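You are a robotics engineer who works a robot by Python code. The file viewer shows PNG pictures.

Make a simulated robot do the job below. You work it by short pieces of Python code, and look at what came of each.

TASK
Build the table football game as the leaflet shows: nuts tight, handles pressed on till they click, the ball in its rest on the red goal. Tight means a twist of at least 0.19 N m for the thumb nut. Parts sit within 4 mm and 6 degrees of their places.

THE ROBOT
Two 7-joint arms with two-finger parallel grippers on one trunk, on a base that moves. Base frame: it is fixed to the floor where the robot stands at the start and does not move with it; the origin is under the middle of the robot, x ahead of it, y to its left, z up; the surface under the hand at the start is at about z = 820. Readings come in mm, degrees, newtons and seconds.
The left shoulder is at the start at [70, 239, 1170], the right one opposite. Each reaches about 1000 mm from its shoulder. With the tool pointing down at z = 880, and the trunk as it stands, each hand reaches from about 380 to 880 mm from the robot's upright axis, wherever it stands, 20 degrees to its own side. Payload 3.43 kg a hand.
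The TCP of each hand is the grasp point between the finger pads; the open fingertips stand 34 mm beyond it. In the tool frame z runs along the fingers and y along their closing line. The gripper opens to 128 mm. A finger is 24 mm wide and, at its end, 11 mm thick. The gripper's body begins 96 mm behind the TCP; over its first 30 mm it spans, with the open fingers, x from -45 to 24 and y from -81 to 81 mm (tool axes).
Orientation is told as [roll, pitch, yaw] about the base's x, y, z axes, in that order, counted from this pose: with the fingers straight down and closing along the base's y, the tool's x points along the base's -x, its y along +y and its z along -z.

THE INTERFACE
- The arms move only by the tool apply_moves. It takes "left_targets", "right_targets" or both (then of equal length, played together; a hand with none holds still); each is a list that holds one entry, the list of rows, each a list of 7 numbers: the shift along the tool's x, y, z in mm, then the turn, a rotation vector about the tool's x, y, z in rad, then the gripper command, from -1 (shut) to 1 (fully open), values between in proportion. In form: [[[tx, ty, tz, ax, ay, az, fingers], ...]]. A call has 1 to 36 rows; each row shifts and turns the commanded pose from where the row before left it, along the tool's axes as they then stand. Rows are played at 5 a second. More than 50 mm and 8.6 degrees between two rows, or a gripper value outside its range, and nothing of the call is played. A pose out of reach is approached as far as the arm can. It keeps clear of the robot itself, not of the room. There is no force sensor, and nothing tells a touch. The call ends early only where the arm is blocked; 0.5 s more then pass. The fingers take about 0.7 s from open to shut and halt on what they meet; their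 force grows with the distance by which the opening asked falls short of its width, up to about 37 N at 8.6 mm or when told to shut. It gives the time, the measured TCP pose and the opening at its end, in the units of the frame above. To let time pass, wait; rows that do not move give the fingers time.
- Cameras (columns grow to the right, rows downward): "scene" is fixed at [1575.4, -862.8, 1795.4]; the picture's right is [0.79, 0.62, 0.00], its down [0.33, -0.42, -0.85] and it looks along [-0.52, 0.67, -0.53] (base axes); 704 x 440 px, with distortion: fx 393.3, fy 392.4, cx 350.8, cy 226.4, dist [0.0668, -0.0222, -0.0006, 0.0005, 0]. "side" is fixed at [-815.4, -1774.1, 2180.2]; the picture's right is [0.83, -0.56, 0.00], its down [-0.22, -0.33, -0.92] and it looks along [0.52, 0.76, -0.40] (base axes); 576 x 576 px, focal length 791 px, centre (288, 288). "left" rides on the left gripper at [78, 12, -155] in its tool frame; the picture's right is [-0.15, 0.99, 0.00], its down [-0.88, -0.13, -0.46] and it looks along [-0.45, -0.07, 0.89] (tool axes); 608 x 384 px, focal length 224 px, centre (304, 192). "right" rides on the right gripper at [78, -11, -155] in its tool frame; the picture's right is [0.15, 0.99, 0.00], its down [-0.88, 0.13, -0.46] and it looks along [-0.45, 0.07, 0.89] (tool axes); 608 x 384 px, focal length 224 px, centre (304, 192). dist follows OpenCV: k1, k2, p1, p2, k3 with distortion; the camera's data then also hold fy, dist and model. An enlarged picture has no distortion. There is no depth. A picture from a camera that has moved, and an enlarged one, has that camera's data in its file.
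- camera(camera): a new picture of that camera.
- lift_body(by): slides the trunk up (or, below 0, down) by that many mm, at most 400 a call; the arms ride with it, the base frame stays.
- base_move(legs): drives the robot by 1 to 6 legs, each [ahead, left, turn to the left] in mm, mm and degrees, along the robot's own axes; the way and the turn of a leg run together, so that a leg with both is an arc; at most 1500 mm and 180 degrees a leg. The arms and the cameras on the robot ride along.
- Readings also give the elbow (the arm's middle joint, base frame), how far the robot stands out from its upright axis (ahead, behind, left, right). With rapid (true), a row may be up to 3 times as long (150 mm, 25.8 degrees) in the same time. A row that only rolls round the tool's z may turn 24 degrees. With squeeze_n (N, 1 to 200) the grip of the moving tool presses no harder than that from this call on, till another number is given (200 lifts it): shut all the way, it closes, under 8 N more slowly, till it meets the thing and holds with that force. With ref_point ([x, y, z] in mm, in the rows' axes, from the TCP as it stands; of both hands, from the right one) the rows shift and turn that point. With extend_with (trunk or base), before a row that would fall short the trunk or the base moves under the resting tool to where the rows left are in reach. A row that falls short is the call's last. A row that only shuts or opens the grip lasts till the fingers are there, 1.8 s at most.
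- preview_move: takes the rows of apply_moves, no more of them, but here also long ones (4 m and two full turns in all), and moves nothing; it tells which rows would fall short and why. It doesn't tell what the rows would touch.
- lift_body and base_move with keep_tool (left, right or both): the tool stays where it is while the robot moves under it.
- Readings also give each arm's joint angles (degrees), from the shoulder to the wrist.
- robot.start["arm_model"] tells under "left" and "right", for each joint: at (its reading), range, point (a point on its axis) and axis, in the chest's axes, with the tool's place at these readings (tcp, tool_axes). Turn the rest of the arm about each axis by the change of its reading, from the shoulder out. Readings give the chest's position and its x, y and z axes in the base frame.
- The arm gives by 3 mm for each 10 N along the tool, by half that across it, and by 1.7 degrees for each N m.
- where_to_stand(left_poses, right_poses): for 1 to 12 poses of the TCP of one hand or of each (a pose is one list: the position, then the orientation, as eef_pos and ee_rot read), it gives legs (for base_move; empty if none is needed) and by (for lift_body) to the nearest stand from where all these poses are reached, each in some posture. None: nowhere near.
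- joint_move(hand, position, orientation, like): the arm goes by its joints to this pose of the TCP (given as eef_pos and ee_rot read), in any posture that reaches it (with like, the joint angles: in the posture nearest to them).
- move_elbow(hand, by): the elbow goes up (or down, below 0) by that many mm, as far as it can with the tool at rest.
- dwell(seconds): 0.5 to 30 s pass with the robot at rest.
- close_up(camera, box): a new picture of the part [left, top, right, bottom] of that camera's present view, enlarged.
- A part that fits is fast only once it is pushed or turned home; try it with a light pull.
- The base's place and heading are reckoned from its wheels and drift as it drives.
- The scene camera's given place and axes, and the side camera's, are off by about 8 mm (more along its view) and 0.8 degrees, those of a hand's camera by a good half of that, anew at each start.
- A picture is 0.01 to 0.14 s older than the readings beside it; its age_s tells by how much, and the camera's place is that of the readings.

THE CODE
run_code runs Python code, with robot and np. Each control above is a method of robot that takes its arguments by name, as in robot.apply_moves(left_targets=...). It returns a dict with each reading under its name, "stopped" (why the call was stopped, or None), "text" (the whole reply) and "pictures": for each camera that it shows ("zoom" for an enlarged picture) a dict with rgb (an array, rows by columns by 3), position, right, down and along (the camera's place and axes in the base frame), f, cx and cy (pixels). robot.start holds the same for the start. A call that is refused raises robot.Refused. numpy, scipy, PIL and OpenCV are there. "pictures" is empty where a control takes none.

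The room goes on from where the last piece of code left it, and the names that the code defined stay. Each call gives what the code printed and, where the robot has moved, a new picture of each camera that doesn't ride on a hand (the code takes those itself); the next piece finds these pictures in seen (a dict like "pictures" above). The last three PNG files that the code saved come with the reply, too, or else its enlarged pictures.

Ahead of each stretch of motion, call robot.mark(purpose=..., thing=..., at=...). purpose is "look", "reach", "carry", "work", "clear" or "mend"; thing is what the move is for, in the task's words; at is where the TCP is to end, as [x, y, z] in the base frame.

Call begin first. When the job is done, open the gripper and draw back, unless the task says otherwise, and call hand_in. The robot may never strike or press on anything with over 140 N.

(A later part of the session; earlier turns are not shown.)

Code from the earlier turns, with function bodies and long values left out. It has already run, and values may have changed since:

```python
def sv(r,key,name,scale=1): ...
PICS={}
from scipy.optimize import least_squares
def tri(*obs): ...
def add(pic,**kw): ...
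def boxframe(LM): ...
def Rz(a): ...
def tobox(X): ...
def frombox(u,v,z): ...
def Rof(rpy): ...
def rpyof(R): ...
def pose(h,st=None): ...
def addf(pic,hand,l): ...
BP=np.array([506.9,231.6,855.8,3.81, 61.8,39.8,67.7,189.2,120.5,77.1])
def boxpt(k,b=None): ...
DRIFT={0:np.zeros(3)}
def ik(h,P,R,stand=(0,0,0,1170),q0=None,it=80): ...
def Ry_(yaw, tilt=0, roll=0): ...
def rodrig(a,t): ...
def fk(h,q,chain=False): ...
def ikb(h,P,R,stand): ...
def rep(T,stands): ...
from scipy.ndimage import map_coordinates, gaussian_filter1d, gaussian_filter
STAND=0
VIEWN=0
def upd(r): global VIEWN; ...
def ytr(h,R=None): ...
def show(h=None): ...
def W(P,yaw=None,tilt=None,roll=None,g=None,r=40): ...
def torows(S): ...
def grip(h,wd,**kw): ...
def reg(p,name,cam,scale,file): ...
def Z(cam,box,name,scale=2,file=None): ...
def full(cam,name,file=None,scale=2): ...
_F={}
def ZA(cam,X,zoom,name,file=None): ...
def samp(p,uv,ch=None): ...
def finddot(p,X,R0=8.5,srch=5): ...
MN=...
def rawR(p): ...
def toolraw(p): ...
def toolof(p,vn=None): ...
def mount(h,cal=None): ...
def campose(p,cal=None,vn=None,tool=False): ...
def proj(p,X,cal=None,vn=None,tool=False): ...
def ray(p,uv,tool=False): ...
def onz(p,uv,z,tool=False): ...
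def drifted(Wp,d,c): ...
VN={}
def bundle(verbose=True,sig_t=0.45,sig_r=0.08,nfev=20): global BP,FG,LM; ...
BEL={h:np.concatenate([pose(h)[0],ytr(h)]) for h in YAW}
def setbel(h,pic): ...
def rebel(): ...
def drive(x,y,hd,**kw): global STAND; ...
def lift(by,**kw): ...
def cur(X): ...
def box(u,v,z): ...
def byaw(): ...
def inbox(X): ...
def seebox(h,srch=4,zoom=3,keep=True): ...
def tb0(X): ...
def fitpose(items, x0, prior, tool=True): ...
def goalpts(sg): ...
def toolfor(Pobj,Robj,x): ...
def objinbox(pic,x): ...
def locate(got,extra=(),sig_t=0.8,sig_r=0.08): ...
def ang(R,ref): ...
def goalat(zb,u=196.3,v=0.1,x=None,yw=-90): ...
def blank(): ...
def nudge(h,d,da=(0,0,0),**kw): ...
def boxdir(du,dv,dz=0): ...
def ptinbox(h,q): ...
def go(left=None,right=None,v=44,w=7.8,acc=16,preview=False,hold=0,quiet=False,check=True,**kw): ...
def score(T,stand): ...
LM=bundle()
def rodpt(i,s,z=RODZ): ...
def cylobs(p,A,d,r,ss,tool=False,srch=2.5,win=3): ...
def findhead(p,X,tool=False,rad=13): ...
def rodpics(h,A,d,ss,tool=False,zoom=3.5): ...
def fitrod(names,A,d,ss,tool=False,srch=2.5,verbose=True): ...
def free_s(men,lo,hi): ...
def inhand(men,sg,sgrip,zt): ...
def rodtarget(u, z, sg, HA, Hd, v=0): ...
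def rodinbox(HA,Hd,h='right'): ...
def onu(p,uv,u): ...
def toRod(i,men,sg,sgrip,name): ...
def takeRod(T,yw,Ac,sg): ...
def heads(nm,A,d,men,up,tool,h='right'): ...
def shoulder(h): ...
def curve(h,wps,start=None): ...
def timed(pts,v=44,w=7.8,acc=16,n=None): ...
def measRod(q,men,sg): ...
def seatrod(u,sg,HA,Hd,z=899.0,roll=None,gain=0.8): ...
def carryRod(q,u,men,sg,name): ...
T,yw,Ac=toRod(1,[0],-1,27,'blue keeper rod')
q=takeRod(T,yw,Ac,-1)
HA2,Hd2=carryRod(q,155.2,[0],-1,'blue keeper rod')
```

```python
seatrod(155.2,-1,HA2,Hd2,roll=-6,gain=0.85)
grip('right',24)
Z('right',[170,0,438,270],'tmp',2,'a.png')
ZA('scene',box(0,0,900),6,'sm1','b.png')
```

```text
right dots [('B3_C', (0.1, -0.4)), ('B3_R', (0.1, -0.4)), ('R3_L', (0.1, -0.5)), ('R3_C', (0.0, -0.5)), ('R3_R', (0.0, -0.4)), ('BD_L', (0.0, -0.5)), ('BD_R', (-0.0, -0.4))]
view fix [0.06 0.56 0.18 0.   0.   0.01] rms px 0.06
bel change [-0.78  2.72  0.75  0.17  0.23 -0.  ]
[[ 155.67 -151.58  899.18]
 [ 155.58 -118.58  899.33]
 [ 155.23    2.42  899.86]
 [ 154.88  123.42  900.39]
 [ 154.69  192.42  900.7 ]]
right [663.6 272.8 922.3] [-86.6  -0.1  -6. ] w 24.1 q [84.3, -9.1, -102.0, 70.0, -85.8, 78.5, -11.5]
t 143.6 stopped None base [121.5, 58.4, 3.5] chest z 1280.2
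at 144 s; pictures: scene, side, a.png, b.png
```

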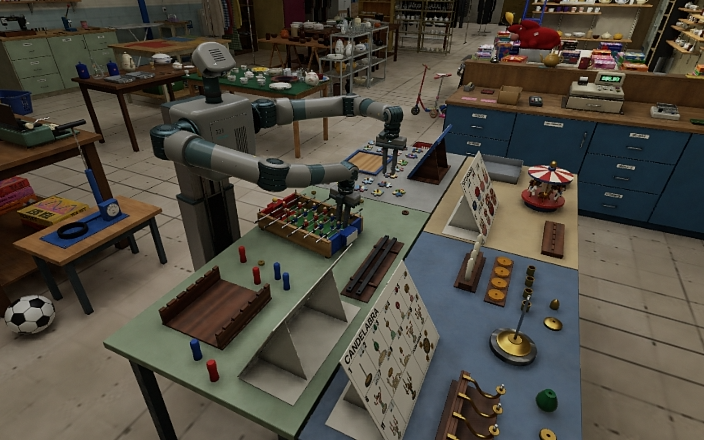

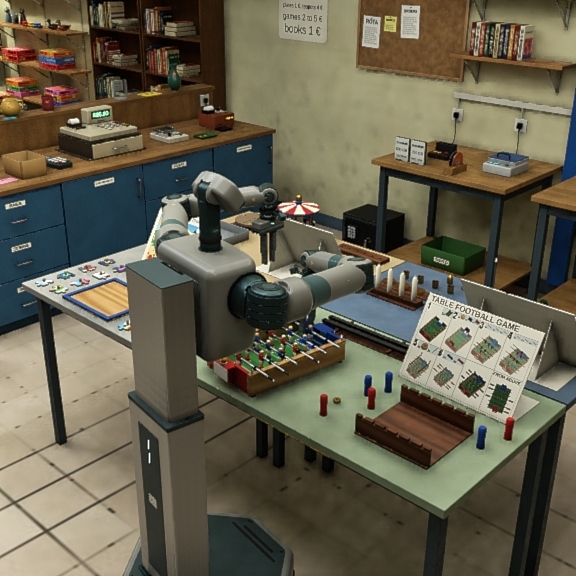

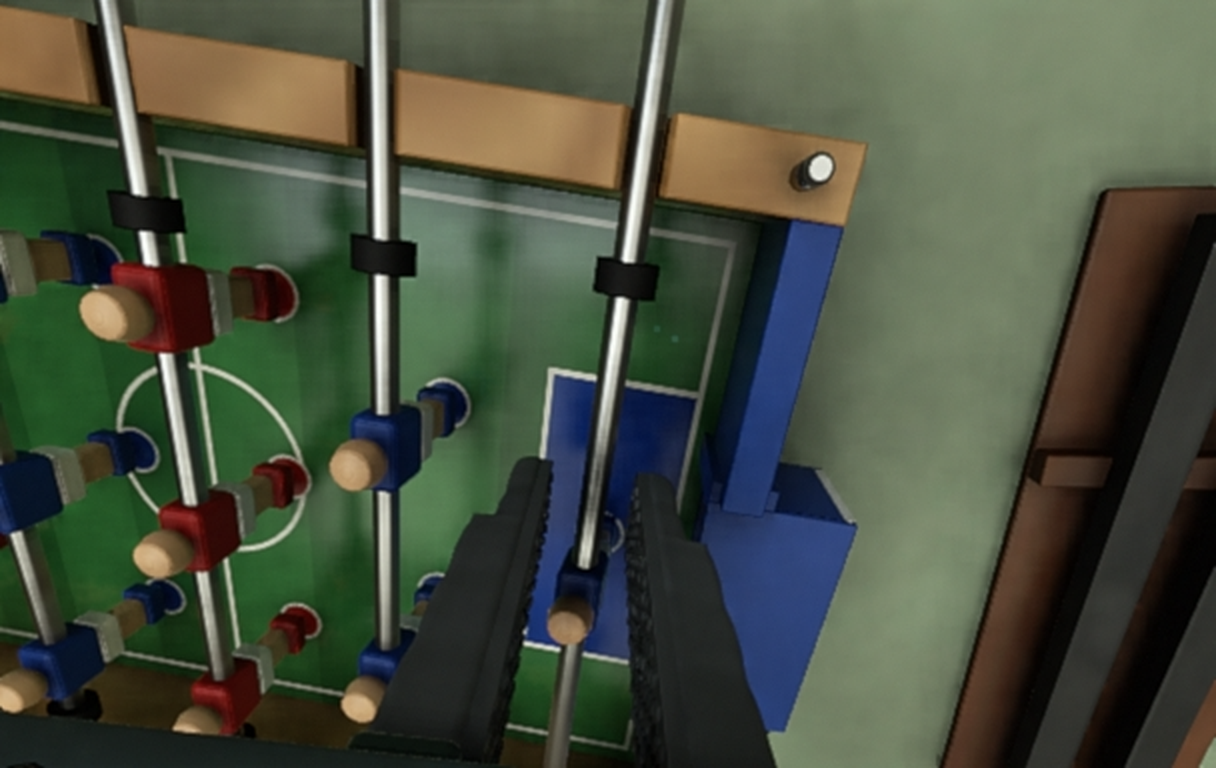

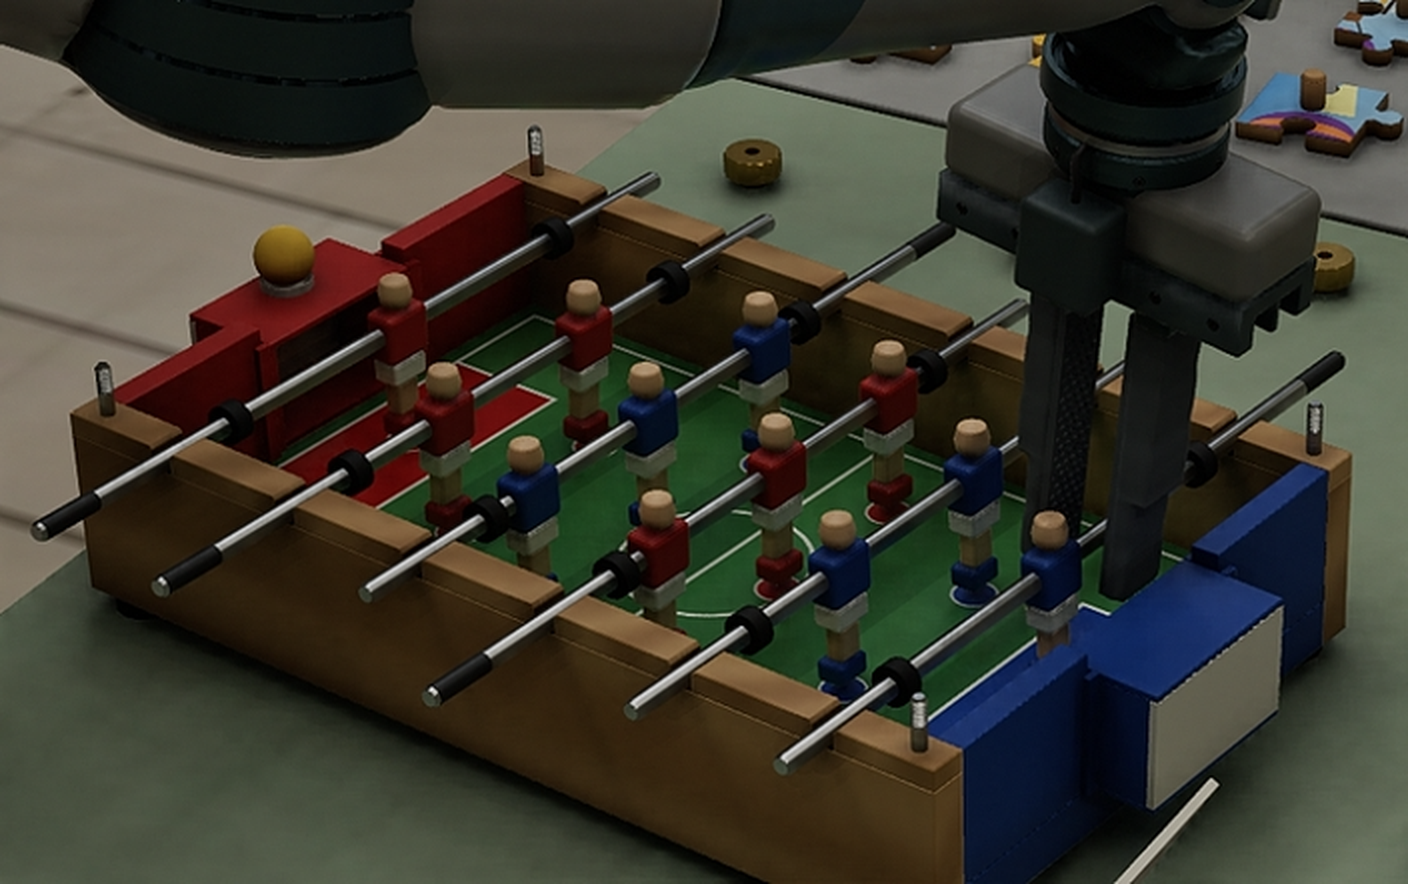

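```python
def boxpts(UV,z,stand):
    Wp=BP[:3]+np.concatenate([UV,np.zeros(UV.shape[:-1]+(1,))],-1)@Rz(np.radians(BP[3])).T; Wp[...,2]=z
    return drifted(Wp,DRIFT[stand],BP[:3]) if stand is not None else Wp
def lineobs(p,pts,nrm,srch=3.0):
    # pts (N,2) box coords on white lines, nrm (N,2): offsets of the white ridge
    stand=p['stand'] if p['cam'] in MN else None; t=np.arange(-srch-2.5,srch+2.51,0.1); tg=np.stack([-nrm[:,1],nrm[:,0]],1)
    G=pts[:,None,None]+t[None,None,:,None]*nrm[:,None,None]+np.linspace(-1.5,1.5,4)[None,:,None,None]*tg[:,None,None]
    Wp=boxpts(G,BP[2],stand); C,R=campose(p); ok=((Wp[:,0,0]-C)@R[:,2])>20
    im=samp(p,proj(p,Wp)).mean(1); out=[]
    for i in np.where(ok&~np.isnan(im).any((1,2)))[0]:
        a=im[i].min(-1); k=25+a[25:-25].argmax(); lo=max(a[k-22:k-15].max(),a[k+16:k+23].max())
        if a[k]<lo*1.45+8: continue
        def felt(c): return (c[1]>1.12*c[0] and c[1]>1.12*c[2]) or c[0]>2*c[1] or c[2]>1.5*c[1]
        if not(felt(im[i,k-22]) and felt(im[i,k+22])): continue
        w=np.clip(a[k-16:k+17]-(a[k]+lo)/2,0,None); wd=(w>0).sum()*0.1
        if not 1.0<wd<2.6: continue
        out.append((i,float(w@t[k-16:k+17]/w.sum())))
    return out
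for nm_,P0,P1,n in [('v+',(-170,106),(170,106),(0,1)),('v-',(-170,-106),(170,-106),(0,1)),('u+',(184,-95),(184,95),(1,0)),('u-',(-184,-95),(-184,95),(1,0)),('mid',(0,-95),(0,95),(1,0)),('p+',(137,-45),(137,45),(1,0)),('p-',(-137,-45),(-137,45),(1,0)),('pv+',(142,52),(180,52),(0,1)),('pv-',(142,-52),(180,-52),(0,1)),('rv+',(-142,52),(-180,52),(0,1))]:
    pts=np.linspace(P0,P1,25); vals=[]
    for k,p in PICS.items():
        if k.startswith(('right_v5_','right_v6_','left_v5_','left_v13_')) or k in('l1','l2','r4','r3'):
            vals+=[o for i,o in lineobs(p,pts,np.tile(np.array(n,float),(25,1)),6)]
    print(nm_,len(vals),np.round(np.median(vals)+np.dot(P0,n),2) if vals else None,np.round(np.subtract(*np.percentile(vals,[75,25])),2) if vals else None)
g1=seebox('right',keep=False); keep=BEL['right'].copy(); locate(g1,sig_t=1.5); BEL['right']=keep
ZA('right',cur((LM['h1a']+LM['h2a'])/2),4,'rn1','a.png'); ZA('right',cur(boxpt('sBL')),5,'rn2','b.png')
```

```text
v+ 83 105.88 0.11
v- 98 -105.47 0.08
u+ 59 182.57 0.14
u- 36 -182.34 0.34
mid 260 0.02 0.07
p+ 0 None None
p- 0 None None
pv+ 74 58.2 0.08
pv- 45 -57.83 0.16
rv+ 47 58.35 0.04
right dots [('B3_C', (-0.2, -0.2)), ('B3_R', (-0.3, -0.3)), ('R3_L', (-0.0, -0.2)), ('R3_C', (-0.1, -0.2)), ('R3_R', (-0.3, -0.3)), ('BD_L', (-0.1, -0.3))]
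view fix [ 0.12  0.34  0.01  0.02 -0.    0.05] rms px 0.12
bel change [-1.28  1.74  0.01  0.15  0.31 -0.05]
at 144 s; pictures: a.png, b.png
```

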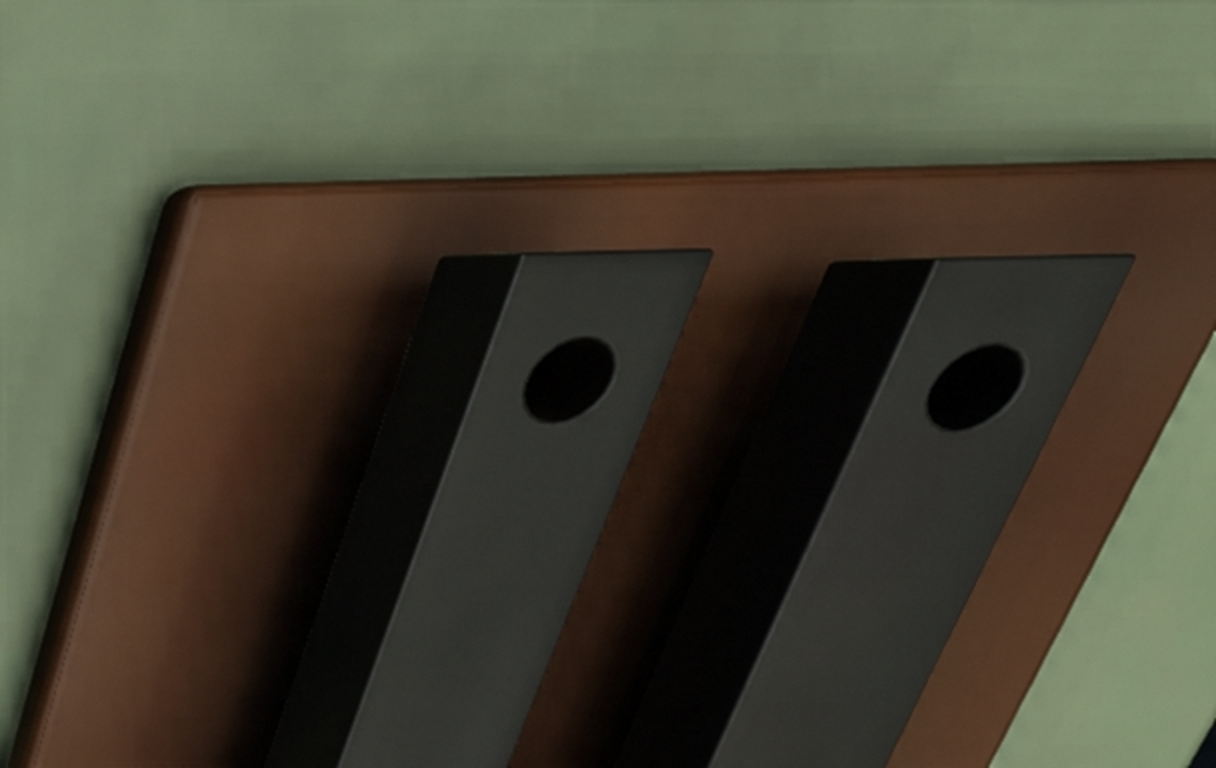

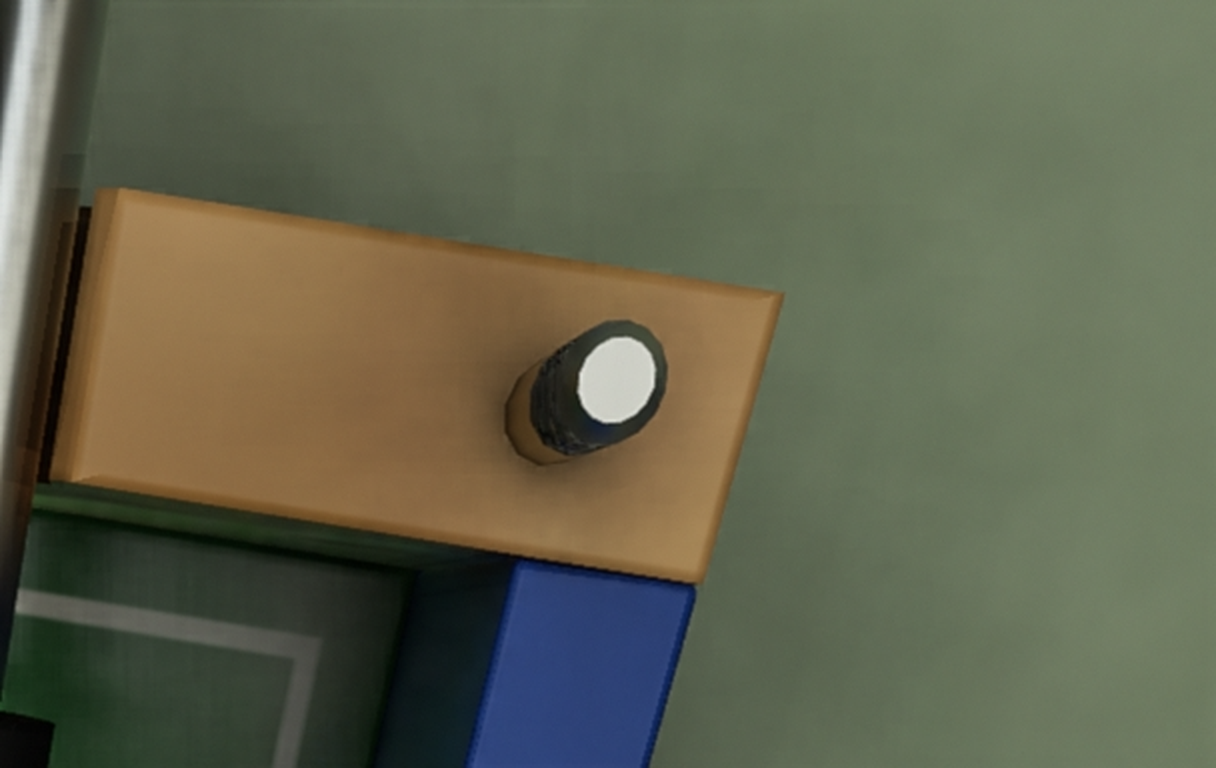

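```python
print(onz('rn1',(569,380),847.75)-cur(LM['h1a']),onz('rn1',(975,388),847.75)-cur(LM['h2a']),inbox(onz('rn2',(617,380),925.8)))
print('w',np.linalg.norm(onz('rn1',(522,254),847.75)-onz('rn1',(712,250),847.75)),'hole',np.linalg.norm(onz('rn1',(524,394),847.75)-onz('rn1',(614,365),847.75)))
print('side',onz('rn1',(522,254),847.75),[onz('rn1',(440,258),z) for z in (837.7,835.7)])
for nm_,P0,P1,n in [('p+',(128,-45),(128,45),(1,0)),('p-',(-128,-45),(-128,45),(1,0))]:
    pts=np.linspace(P0,P1,25); vals=[]
    for k,p in PICS.items():
        if k.startswith(('right_v5_','right_v6_','left_v5_','left_v13_')) or k in('l1','l2','r4','r3'):
            vals+=[o for i,o in lineobs(p,pts,np.tile(np.array(n,float),(25,1)),6)]
    print(nm_,len(vals),np.round(np.median(vals)+np.dot(P0,n),2) if vals else None)
pts=[];nr=[]
for th in np.arange(0,360,10): c=np.array([np.cos(np.radians(th)),np.sin(np.radians(th))]); pts.append(35*c); nr.append(c)
vals=[]
for k,p in PICS.items():
    if k.startswith(('right_v5_','right_v6_','left_v5_','left_v13_')) or k in('l1','l2','r4','r3'): vals+=[o for i,o in lineobs(p,np.array(pts),np.array(nr),5)]
print('circle',len(vals),35+np.median(vals))
```

```text
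[-0.33 -0.28  0.  ] [-0.36 -0.08 -0.04] [190.43 121.27 925.8 ]
w 17.303941402792493 hole 7.898814391747314
side [817.81 387.81 847.75] [array([816.91, 387.52, 837.7 ]), array([818.18, 387.84, 835.7 ])]
p+ 118 130.12
p- 141 -130.12
circle 359 37.40046532510456
at 144 s; pictures: none, as the robot has not moved
```

```python
LP=[];LN=[]
def addline(P0,P1,n):
    k=int(np.linalg.norm(np.subtract(P1,P0))/7)+1
    for q in np.linspace(P0,P1,k): LP.append(q); LN.append(n)
addline((-176,105.88),(176,105.88),(0,1)); addline((-176,-105.47),(176,-105.47),(0,1)); addline((182.57,-100),(182.57,100),(1,0)); addline((-182.34,-100),(-182.34,100),(1,0)); addline((0,-100),(0,100),(1,0))
for s in (1,-1):
    addline((s*130.12,-52),(s*130.12,52),(1,0)); addline((s*136,58.25),(s*177,58.25),(0,1)); addline((s*136,-57.83),(s*177,-57.83),(0,1))
for th in np.arange(0,360,10): c=np.array([np.cos(np.radians(th)),np.sin(np.radians(th))]); LP.append(37.4*c+[0,0.1]); LN.append(c)
LP=np.array(LP,float); LN=np.array(LN,float)
def tiles(h):
    f=full(h,'%s_v%d'%(h,VIEWN),None,1); _F[(h,VIEWN)]=f; Wp=boxpts(LP,BP[2],STAND); C,R=campose(f); uv=proj(f,Wp); ok=((Wp-C)@R[:,2]>30)&(uv[:,0]>0)&(uv[:,0]<608)&(uv[:,1]>0)&(uv[:,1]<285); out=[]
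    for j,y0 in enumerate((0,138)):
        for i,x0 in enumerate((0,184,368)):
            m=ok&(uv[:,0]>x0)&(uv[:,0]<x0+240)&(uv[:,1]>y0)&(uv[:,1]<y0+152)
            if m.sum()>=4: n='%s_t%d_%d%d'%(h,VIEWN,j,i); Z(h,[x0,y0,x0+240,y0+152],n); out.append(n)
    return out
def loc(h,srch=3.5,drift=False,sig_t=1.5,setb=True,verbose=True,extra=()):
    nm=tiles(h); view=(h,VIEWN); VN.pop(view,None); d0=DRIFT[STAND].copy()
    for it in range(3 if srch>4 else 2):
        items=[]
        for n in nm:
            p=PICS[n]; o=lineobs(p,LP,LN,srch if it==0 else 2.5)
            if o:
                ii=np.array([i for i,_ in o]); off=np.array([t for _,t in o]); items.append((n,ii,proj(p,boxpts(LP[ii]+LN[ii]*off[:,None],BP[2],STAND))))
        def res(x):
            out=[]; dr=d0+x[6:9] if drift else d0; c=drifted(BP[:3],dr,BP[:3]); Rb=Rz(np.radians(BP[3]+dr[2]))
            for n,ii,uv in items:
                p=PICS[n]; C,R=campose(p,vn={view:x[:6]}); q=uv/p['scale']; d=np.stack([(q[:,0]-p['cx'])/p['f'],(q[:,1]-p['cy'])/p['f'],np.ones(len(q))],1)@R.T
                X=(C+d*((BP[2]-C[2])/d[:,2])[:,None]-c)@Rb; out.append(((X[:,:2]-LP[ii])*LN[ii]).sum(1)/0.2)
            for n,X,uv in extra: out.append((proj(n,c+Rb@np.array([X[0],X[1],X[2]-BP[2]]),vn={view:x[:6]})-uv)/0.7)
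            return np.concatenate(out+[x[:3]/(0.6 if drift else sig_t),x[3:6]/0.08,x[6:9]/[20,20,3]])
        x0=np.concatenate([VN.get(view,np.zeros(6)),DRIFT[STAND]-d0])
        if it==0: x0=least_squares(res,x0,loss='soft_l1',f_scale=1).x
        s=least_squares(res,x0,loss='cauchy',f_scale=1.5); VN[view]=s.x[:6]
        if drift: DRIFT[STAND]=d0+s.x[6:9]
    r=s.fun[:-9]; sd=np.sqrt(np.diag(np.linalg.inv(s.jac.T@s.jac)))
    old=BEL[h].copy(); P,R=toolof(_F[(h,VIEWN)]); new=np.concatenate([P,ytr(h,R)])
    if setb: BEL[h]=new
    if verbose: print(h,'loc n %d inl %d fix'%(len(r),(abs(r)<2).sum()),s.x[:6],'sd',sd[:3],'drift',DRIFT[STAND],'actual-cmd',new-old)
    return new
loc('right',setb=False); loc('left')
def railgeo(k):
    a,b=cur(LM['h%da'%k]),cur(LM['h%db'%k]); d=(a-b)/np.linalg.norm(a-b); return (a+b)/2,d,np.degrees(np.arctan2(d[1],d[0]))
c,d,yw=railgeo(2); T=np.array([c[0],c[1],872.0]); print(T,yw)
p0=BEL['right'][:3]; N0=cur(LM['nut0'])
wr=[W(p0+[0,0,90],r=50),W([N0[0]+10,N0[1]-45,1060],60,0,0,g=44)]
wl=[W([T[0]-20,T[1]+230,1040],r=150),W(T+[0,0,110],yw,0,0,g=26,r=60),W(T+[0,0,22])]
go(right=wr,preview=True); go(left=wl,preview=True)
```

```text
right loc n 147 inl 144 fix [ 0.12  0.29  0.35  0.11 -0.06  0.07] sd [0.05 0.07 0.1 ] drift [-1.91 -0.23 -0.15] actual-cmd [-1.28  1.69  0.35  0.16  0.23  0.01]
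left loc n 0 inl 0 fix [0. 0. 0. 0. 0. 0.] sd [1.5 1.5 1.5] drift [-1.91 -0.23 -0.15] actual-cmd [-1.22  1.41 -0.65  0.02 -0.18  0.05]
[909.22 200.34 872.  ] 102.96339264272846
24 rows: every row is in reach
16 rows: left hand would fall short: row 14 (row 14: the arm would meet the other arm; short by 13.0 mm and 0.0 degrees; the last pose is in reach with the trunk moved by -100.0 mm; with extend_with the robot looks for a place from which the rows are in reach)
at 144 s; pictures: scene, side, 449_zoom.png, 450_zoom.png, 451_zoom.png
```

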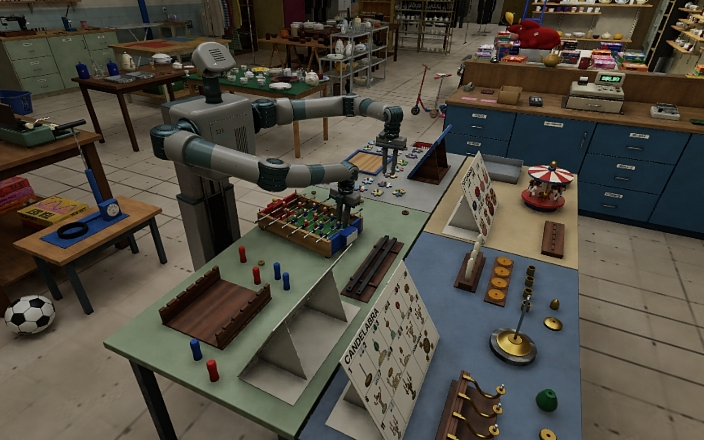

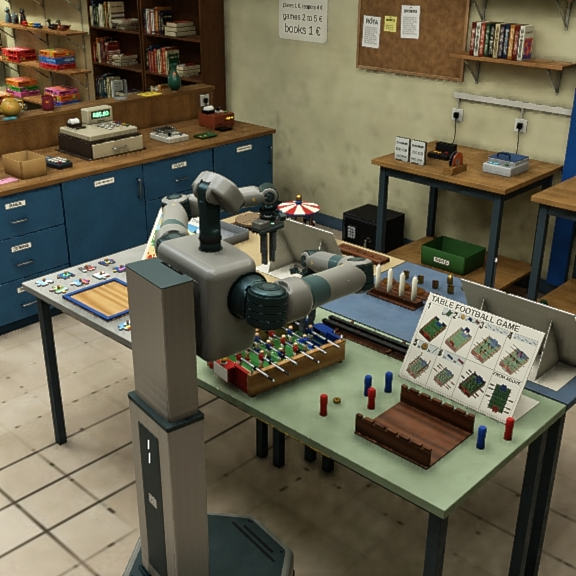

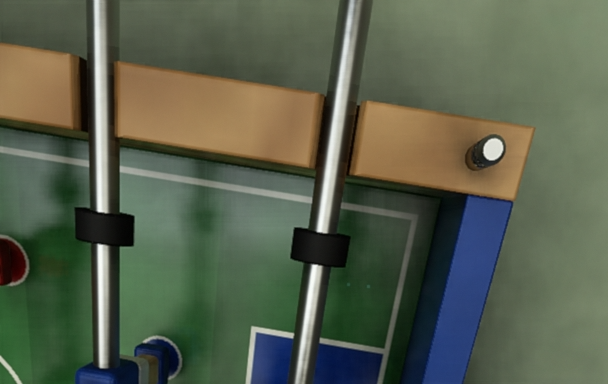

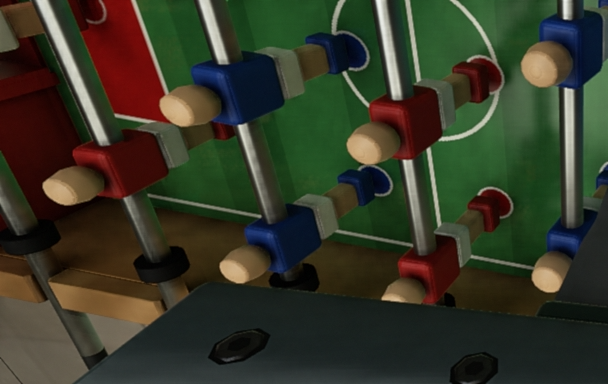

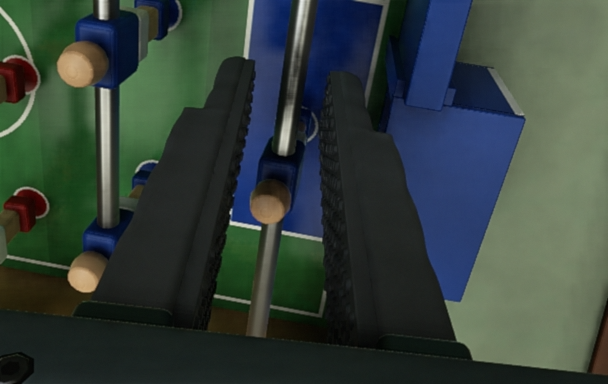

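```python
print(onz('lc1',(797,596),821),onz('lc1',(1046,516),821))
wl=[W([T[0]-50,T[1]+200,1040],r=150),W(T+[0,0,110],yw,0,0,g=26,r=60),W(T+[0,0,22])]
robot.mark(purpose='reach',thing='rail',at=T.tolist())
r=go(right=wr,left=wl)
loc('left',setb=True); loc('right')
Z('left',[150,0,458,290],'lo1',2,'a.png')
full('right','ro1','b.png')
```

```text
[989.19 596.17 821.  ] [956.36 749.4  821.  ]
left n 24 err [ 2.58 -0.84  1.3 ] [-0.16  0.1   0.3 ]
left [911.8 199.5 895.3] [102.8   0.1   0.3] w 26.2 q [78.2, 3.1, -89.1, 32.6, -96.6, 80.2, -50.7]
t 149.6 stopped None base [121.5, 58.4, 3.5] chest z 1281.5
right n 24 err [0.31 3.6  2.8 ] [-0.  -0.  -0.2]
right [ 542.  -121.7 1062.8] [60.  -0.  -0.2] w 43.8 q [96.9, 48.8, -94.5, 139.9, -86.9, 87.0, -145.7]
t 149.6 stopped None base [121.5, 58.4, 3.5] chest z 1281.5
left loc n 0 inl 0 fix [0. 0. 0. 0. 0. 0.] sd [1.5 1.5 1.5] drift [-1.91 -0.23 -0.15] actual-cmd [ 2.28 -1.04  1.29 -0.19  0.09  0.27]
right loc n 7 inl 7 fix [-2.1  -0.07  0.31 -0.    0.01 -0.01] sd [0.7  1.5  1.54] drift [-1.91 -0.23 -0.15] actual-cmd [-1.4   3.99  2.28  0.03  0.01 -0.13]
at 150 s; pictures: scene, side, a.png, b.png
```

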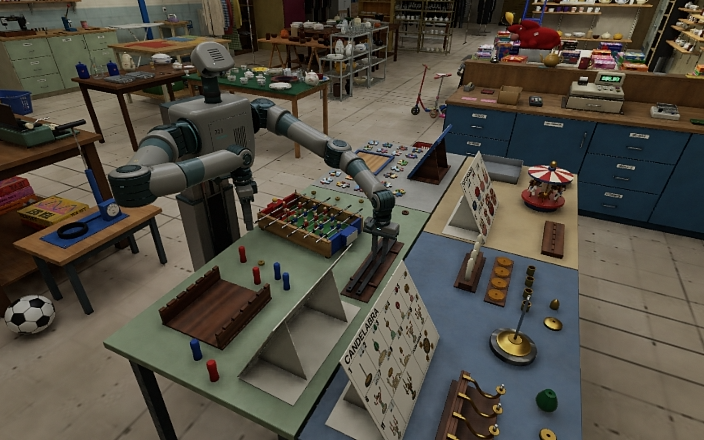

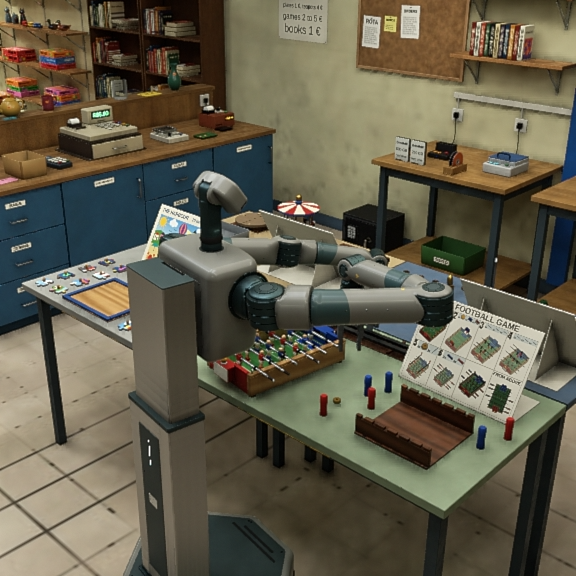

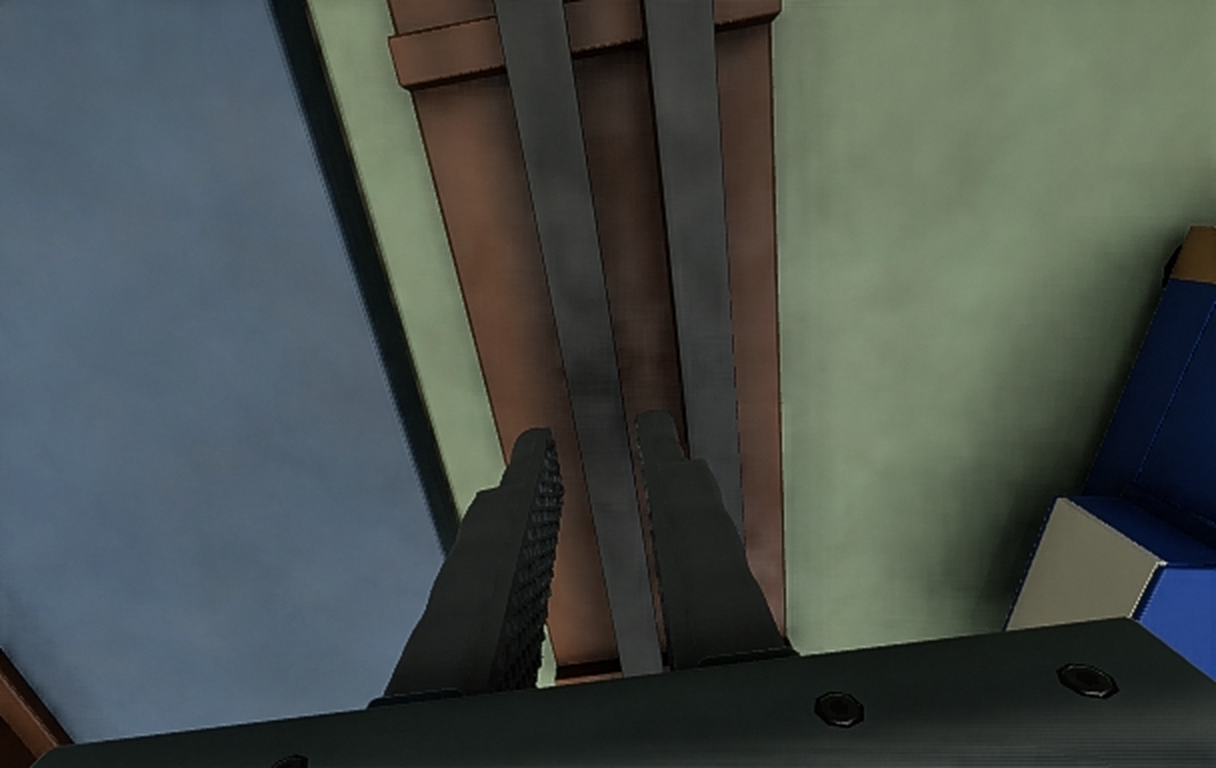

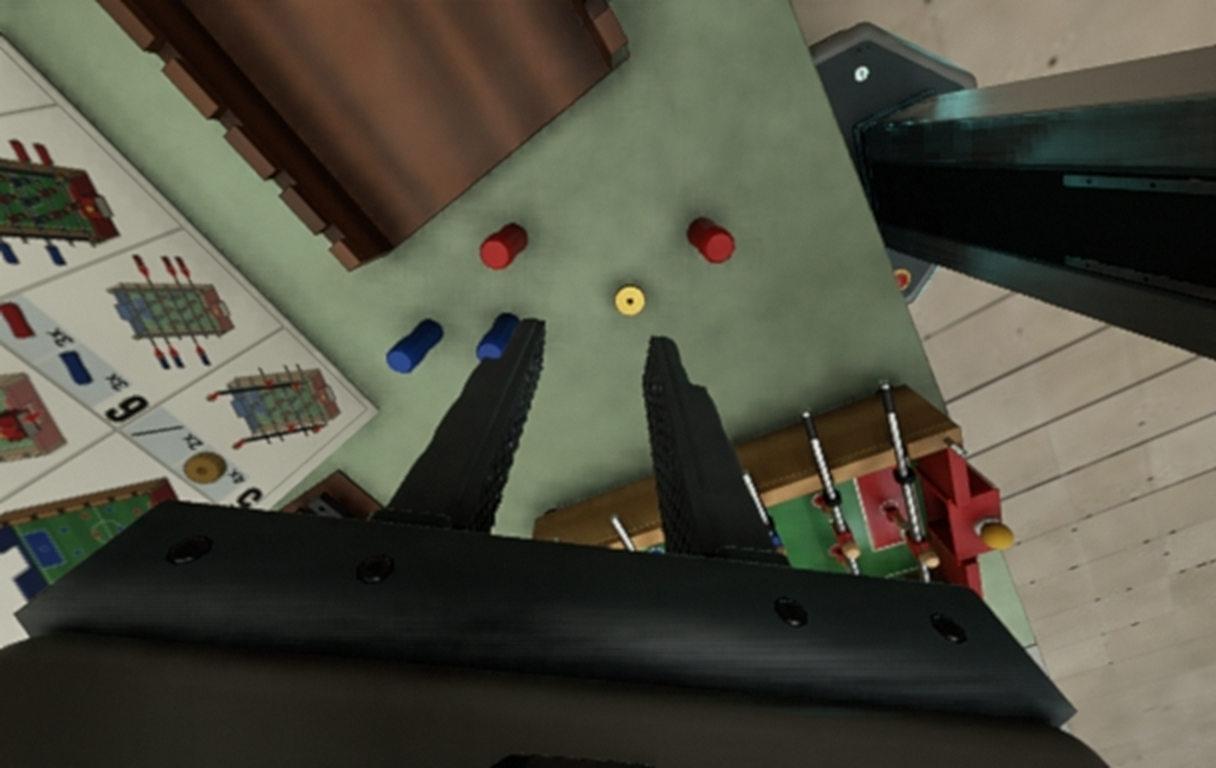

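```python
RW,RH=8.55,12.0
def edgeobs(p,A,d,n,ss,tool=False,srch=3.0,win=3):
    if isinstance(p,str): p=PICS[p]
    t=np.arange(-srch-1.5,srch+1.51,0.05); out=[]; C,R=campose(p,tool=tool)
    for s in ss:
        X=A+d*s
        if (X-C)@R[:,2]<20: continue
        pr=samp(p,proj(p,X+t[None,:,None]*n+np.linspace(-win,win,9)[:,None,None]*d,tool=tool))
        if np.isnan(pr).any(): continue
        l=np.log(pr.mean(0)+10); ft=np.stack([l[:,0]-l[:,1],l[:,2]-l[:,1],0.1*l.mean(1)],1)
        g=np.linalg.norm(gaussian_filter1d(ft,5,axis=0,order=1),axis=1); k=30+g[30:-30].argmax()
        if g[k]>0.004: out.append((s,t[k]))
    return out
def fitrail(h,A,d,tool,ss=np.arange(-120,121,6.),srch=3.5):
    up=np.array([0,0,-1.]) if tool else np.array([0,0,1.]); side=np.cross(up,d); P,R=pose(h); pts=[]
    for j,x in enumerate((90,25,-60)):
        n='%s_rl%d_%d'%(h,VIEWN,j); q=np.array([x,0,A[2] if tool else P[2]-A[2]]); ZA(h,P+R@q,3.2,n); C,_=campose(PICS[n],tool=tool)
        for sg in (1,-1):
            low=(C-A)@side*sg>RW
            for s,o in edgeobs(n,A+sg*RW*side-(up*RH if low else 0),d,side,ss,tool,srch): pts.append((s,o,sg))
    pts=np.array(pts); best=None; rng=np.random.default_rng(0)
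    for _ in range(1500):
        i,j=rng.integers(len(pts),size=2)
        if abs(pts[i,0]-pts[j,0])<40: continue
        k=(pts[i,1]-pts[j,1])/(pts[i,0]-pts[j,0]); inl=np.abs(pts[:,1]-pts[i,1]-k*(pts[:,0]-pts[i,0]))<0.35
        if best is None or inl.sum()>best.sum(): best=inl
    M=np.stack([pts[best,0],np.ones(best.sum()),pts[best,2]],1); k,c,wd=np.linalg.lstsq(np.vstack([M,[0,0,1]]),np.append(pts[best,1],0),rcond=None)[0]
    print('rail fit n %d/%d (+%d) span %.0f..%.0f off %.2f turn %.3f halfwidth+ %.2f rms %.2f'%(best.sum(),len(pts),(pts[best,2]>0).sum(),pts[best,0].min(),pts[best,0].max(),c,np.degrees(k),wd,np.std(M@[k,c,wd]-pts[best,1])))
    d2=d+k*side; return A+c*side,d2/np.linalg.norm(d2)
c2,d2=fitrail('left',c,d,False); print(c2-c)
ZA('left',cur(boxpt('sBR')),3,'lo2','a.png')
print(proj('lo2',cur(boxpt('sBR'))))
```

```text
rail fit n 83/98 (+36) span -120..108 off -0.36 turn 0.028 halfwidth+ 0.21 rms 0.06
[0.35 0.08 0.  ]
[1826.7   384.29]
at 150 s; pictures: a.png
```

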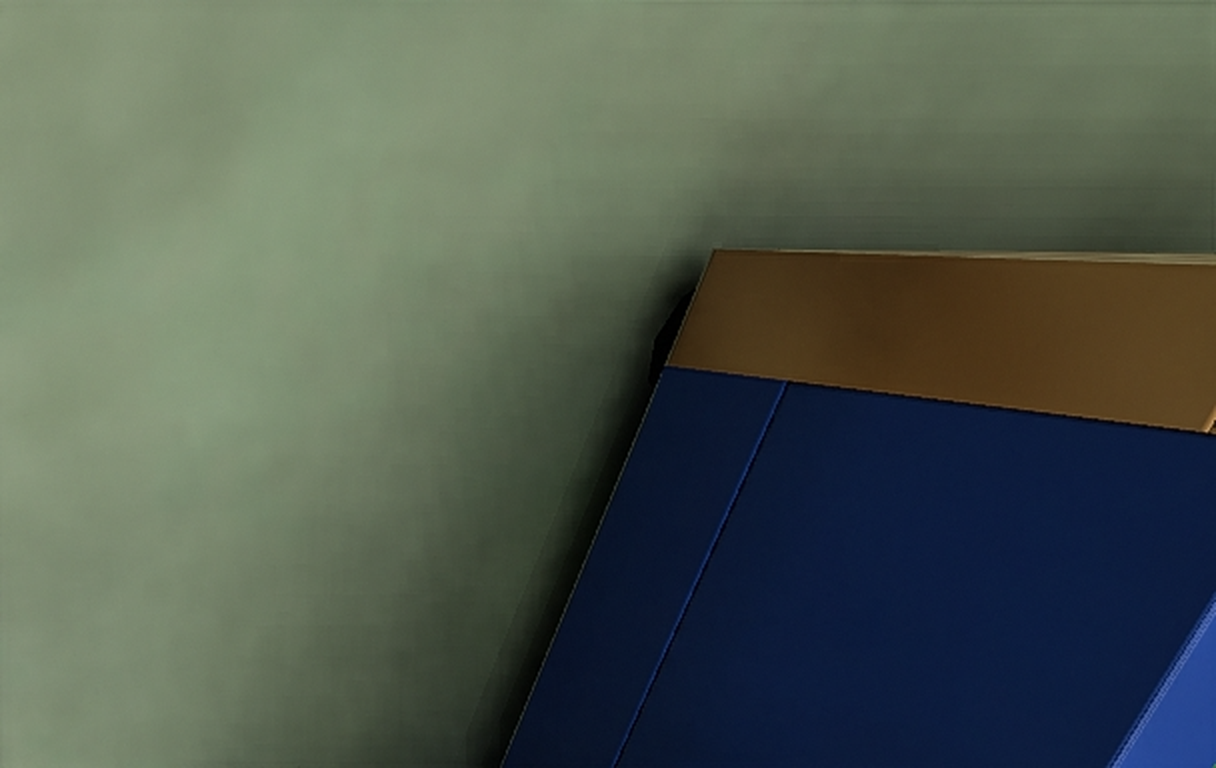

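```python
print('corner',inbox(onz('lo2',(714,249),828.3)))
yw=np.degrees(np.arctan2(d2[1],d2[0])); b=BEL['left']; T=np.array([c2[0],c2[1],871.5]); T[:2]+=0.15*(b[:2]-T[:2])
r=go(left=[W(T+[0,0,14],yw,r=3),W(T)],v=10,acc=7)
full('left','lp0')
r=grip('left',0)
ZA('left',box(202,-129,828),3,'lp1','a.png')
P,R=toolof('lp1'); q=R.T@(c2-P); print(q)
RA,Rd=fitrail('left',np.array([q[0],0,q[2]]),np.array([-1.,0,0]),True,srch=2); print(RA,Rd*100)
Z('left',[150,0,458,290],'lp2',2,'b.png')
```

```text
corner [ 201.78 -128.9   828.3 ]
left n 4 err [ 0.65  0.05 -1.2 ] [0.31 0.11 0.03]
left [910.5 200.3 870.3] [103.3   0.2   0.3] w 26.2 q [76.5, 2.0, -89.4, 29.8, -96.9, 78.5, -51.8]
t 150.9 stopped None base [121.5, 58.4, 3.5] chest z 1281.5
left [910.5 199.8 870.3] [103.2   0.2   0.3] w 17.0 q [76.5, 1.8, -89.4, 29.5, -96.9, 78.6, -51.9]
t 151.4 stopped None base [121.5, 58.4, 3.5] chest z 1281.5
[-0.13  0.18 23.24]
rail fit n 54/58 (+20) span -114..84 off -0.14 turn -0.012 halfwidth+ 0.18 rms 0.05
[-0.13 -0.14 23.24] [-100.     -0.02    0.  ]
at 151 s; pictures: scene, side, a.png, b.png
```

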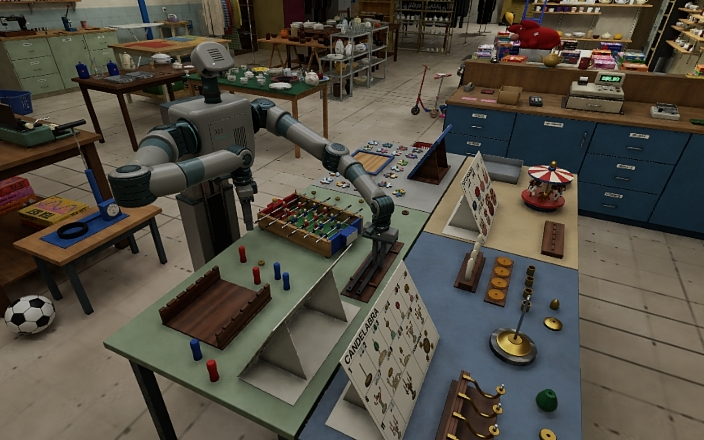

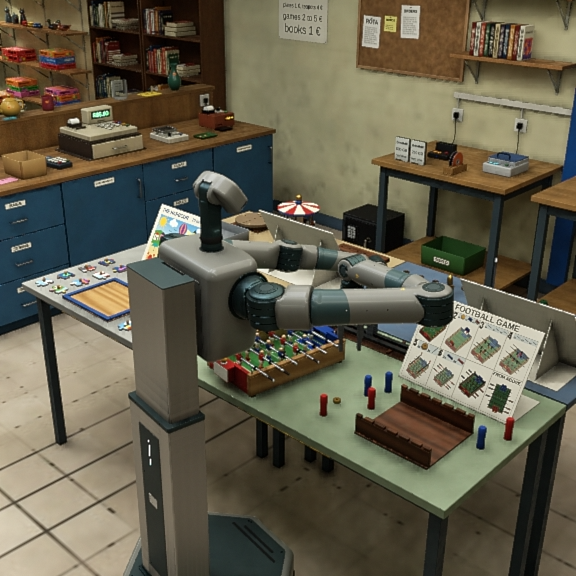

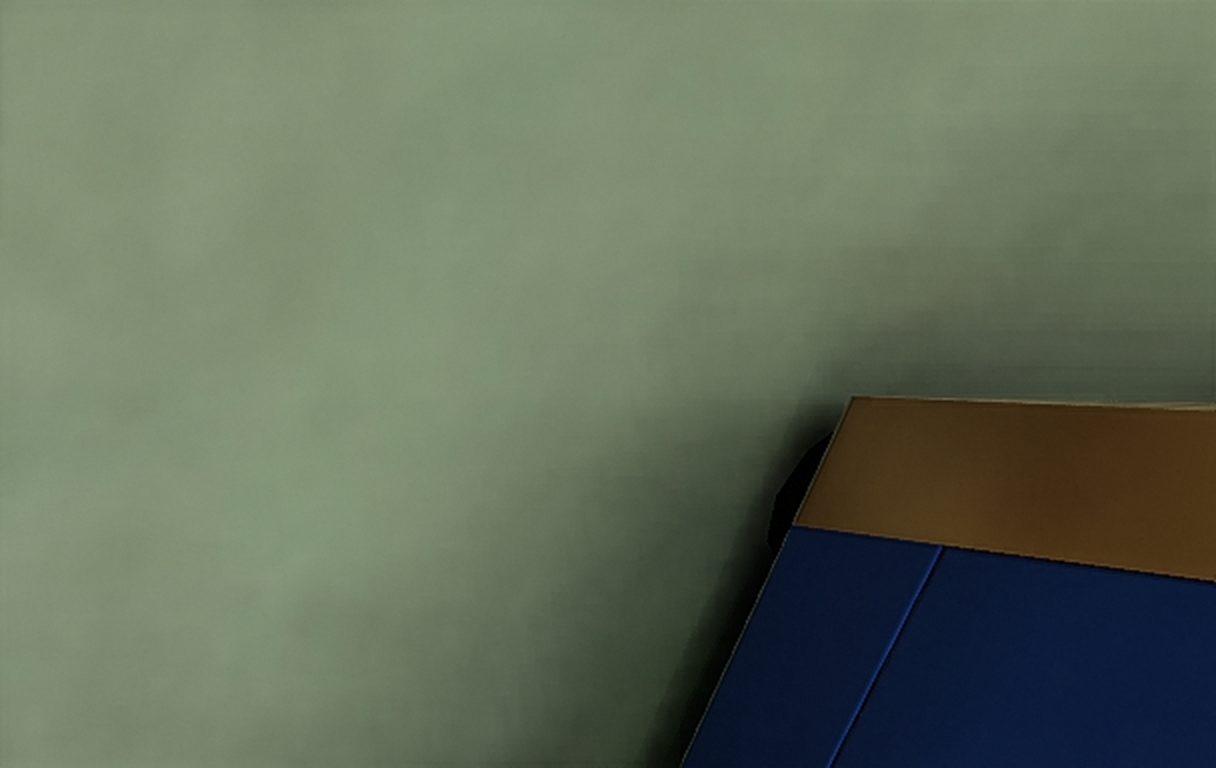

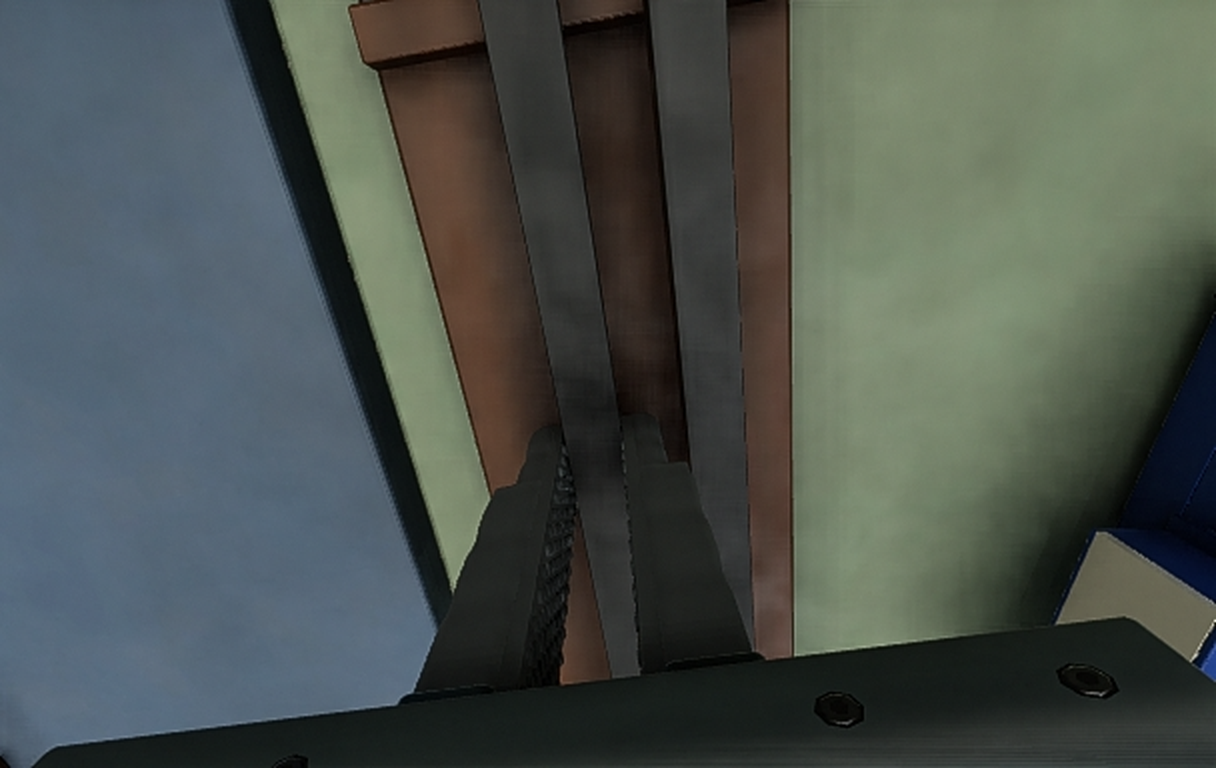

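```python
cn=onz('lp1',(852,397),828.3); print('corner',inbox(cn))
fix=box(201.9,-129,828.3)-cn; dx=(R.T@fix)[0]; print('dx',dx)
RA[0]-=dx; RT=ytr('left',R)[1:].copy(); print(RA,RT)
def railtarget(v,zb,yw0=0):
    yw=byaw()+yw0+np.degrees(np.arctan2(-Rd[1],-Rd[0])); R=Ry_(yw,*RT); return box(0,v,zb+RH)-R@RA,yw
T,yw=railtarget(-121.1,931); print(T,yw)
robot.mark(purpose='carry',thing='rail',at=(T-[0,0,27]).tolist()); p0=BEL['left'][:3]
r=go(left=[W(p0+[-8,0,140],r=60),W([T[0],T[1],1010],yw,*RT,r=22),W(T)])
def railnow():
    Rr=Ry_(*BEL['left'][3:6]); Rg=Ry_(0,*RT); dz=(Rg.T@np.array([1.,0,0]))[2]
    dd=np.array([Rd[0],Rd[1],dz]); return np.array([ptinbox('left',RA+dd*s+[0,0,RH]) for s in (-190,0,190)])
loc('left')
RA2,Rd=fitrail('left',RA,np.array([-1.,0,0]),True,srch=1.5); RA=RA2; print(RA,Rd*100); print(railnow())
def tb(u,v,z): return boxpts(np.array([u,v],float),z,None)
ZA('scene',tb(190,-121,930),14,'sq1','a.png'); ZA('scene',tb(-190,-121,930),14,'sq2','b.png'); ZA('right',box(-190,-121,930),6,'rq2','c.png')
```

```text
corner [ 203.38 -127.8   828.3 ]
dx 0.937784439777029
[-1.06 -0.14 23.24] [0.19 0.35]
[515.93 113.59 966.23] 3.539419310488664
left n 20 err [-1.93 -2.99 -1.03] [0.16 0.31 0.05]
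left [514.  110.6 965.2] [3.7 0.5 0.4] w 17.0 q [80.5, 19.8, -94.6, 130.0, -102.3, 90.4, -69.2]
t 156.3 stopped None base [121.5, 58.4, 3.5] chest z 1281.4
left loc n 132 inl 129 fix [-0.12  0.29  0.28  0.04  0.05 -0.05] sd [0.17 0.12 0.31] drift [-1.91 -0.23 -0.15] actual-cmd [-2.59 -2.04 -0.52  0.12  0.14  0.11]
rail fit n 55/61 (+17) span -114..84 off 0.07 turn 0.031 halfwidth+ 0.07 rms 0.10
[-1.06 -0.07 23.24] [-100.      0.05    0.  ]
[[-192.58 -123.29  930.01]
 [  -2.58 -122.76  930.49]
 [ 187.42 -122.22  930.96]]
at 156 s; pictures: scene, side, a.png, b.png, c.png
```

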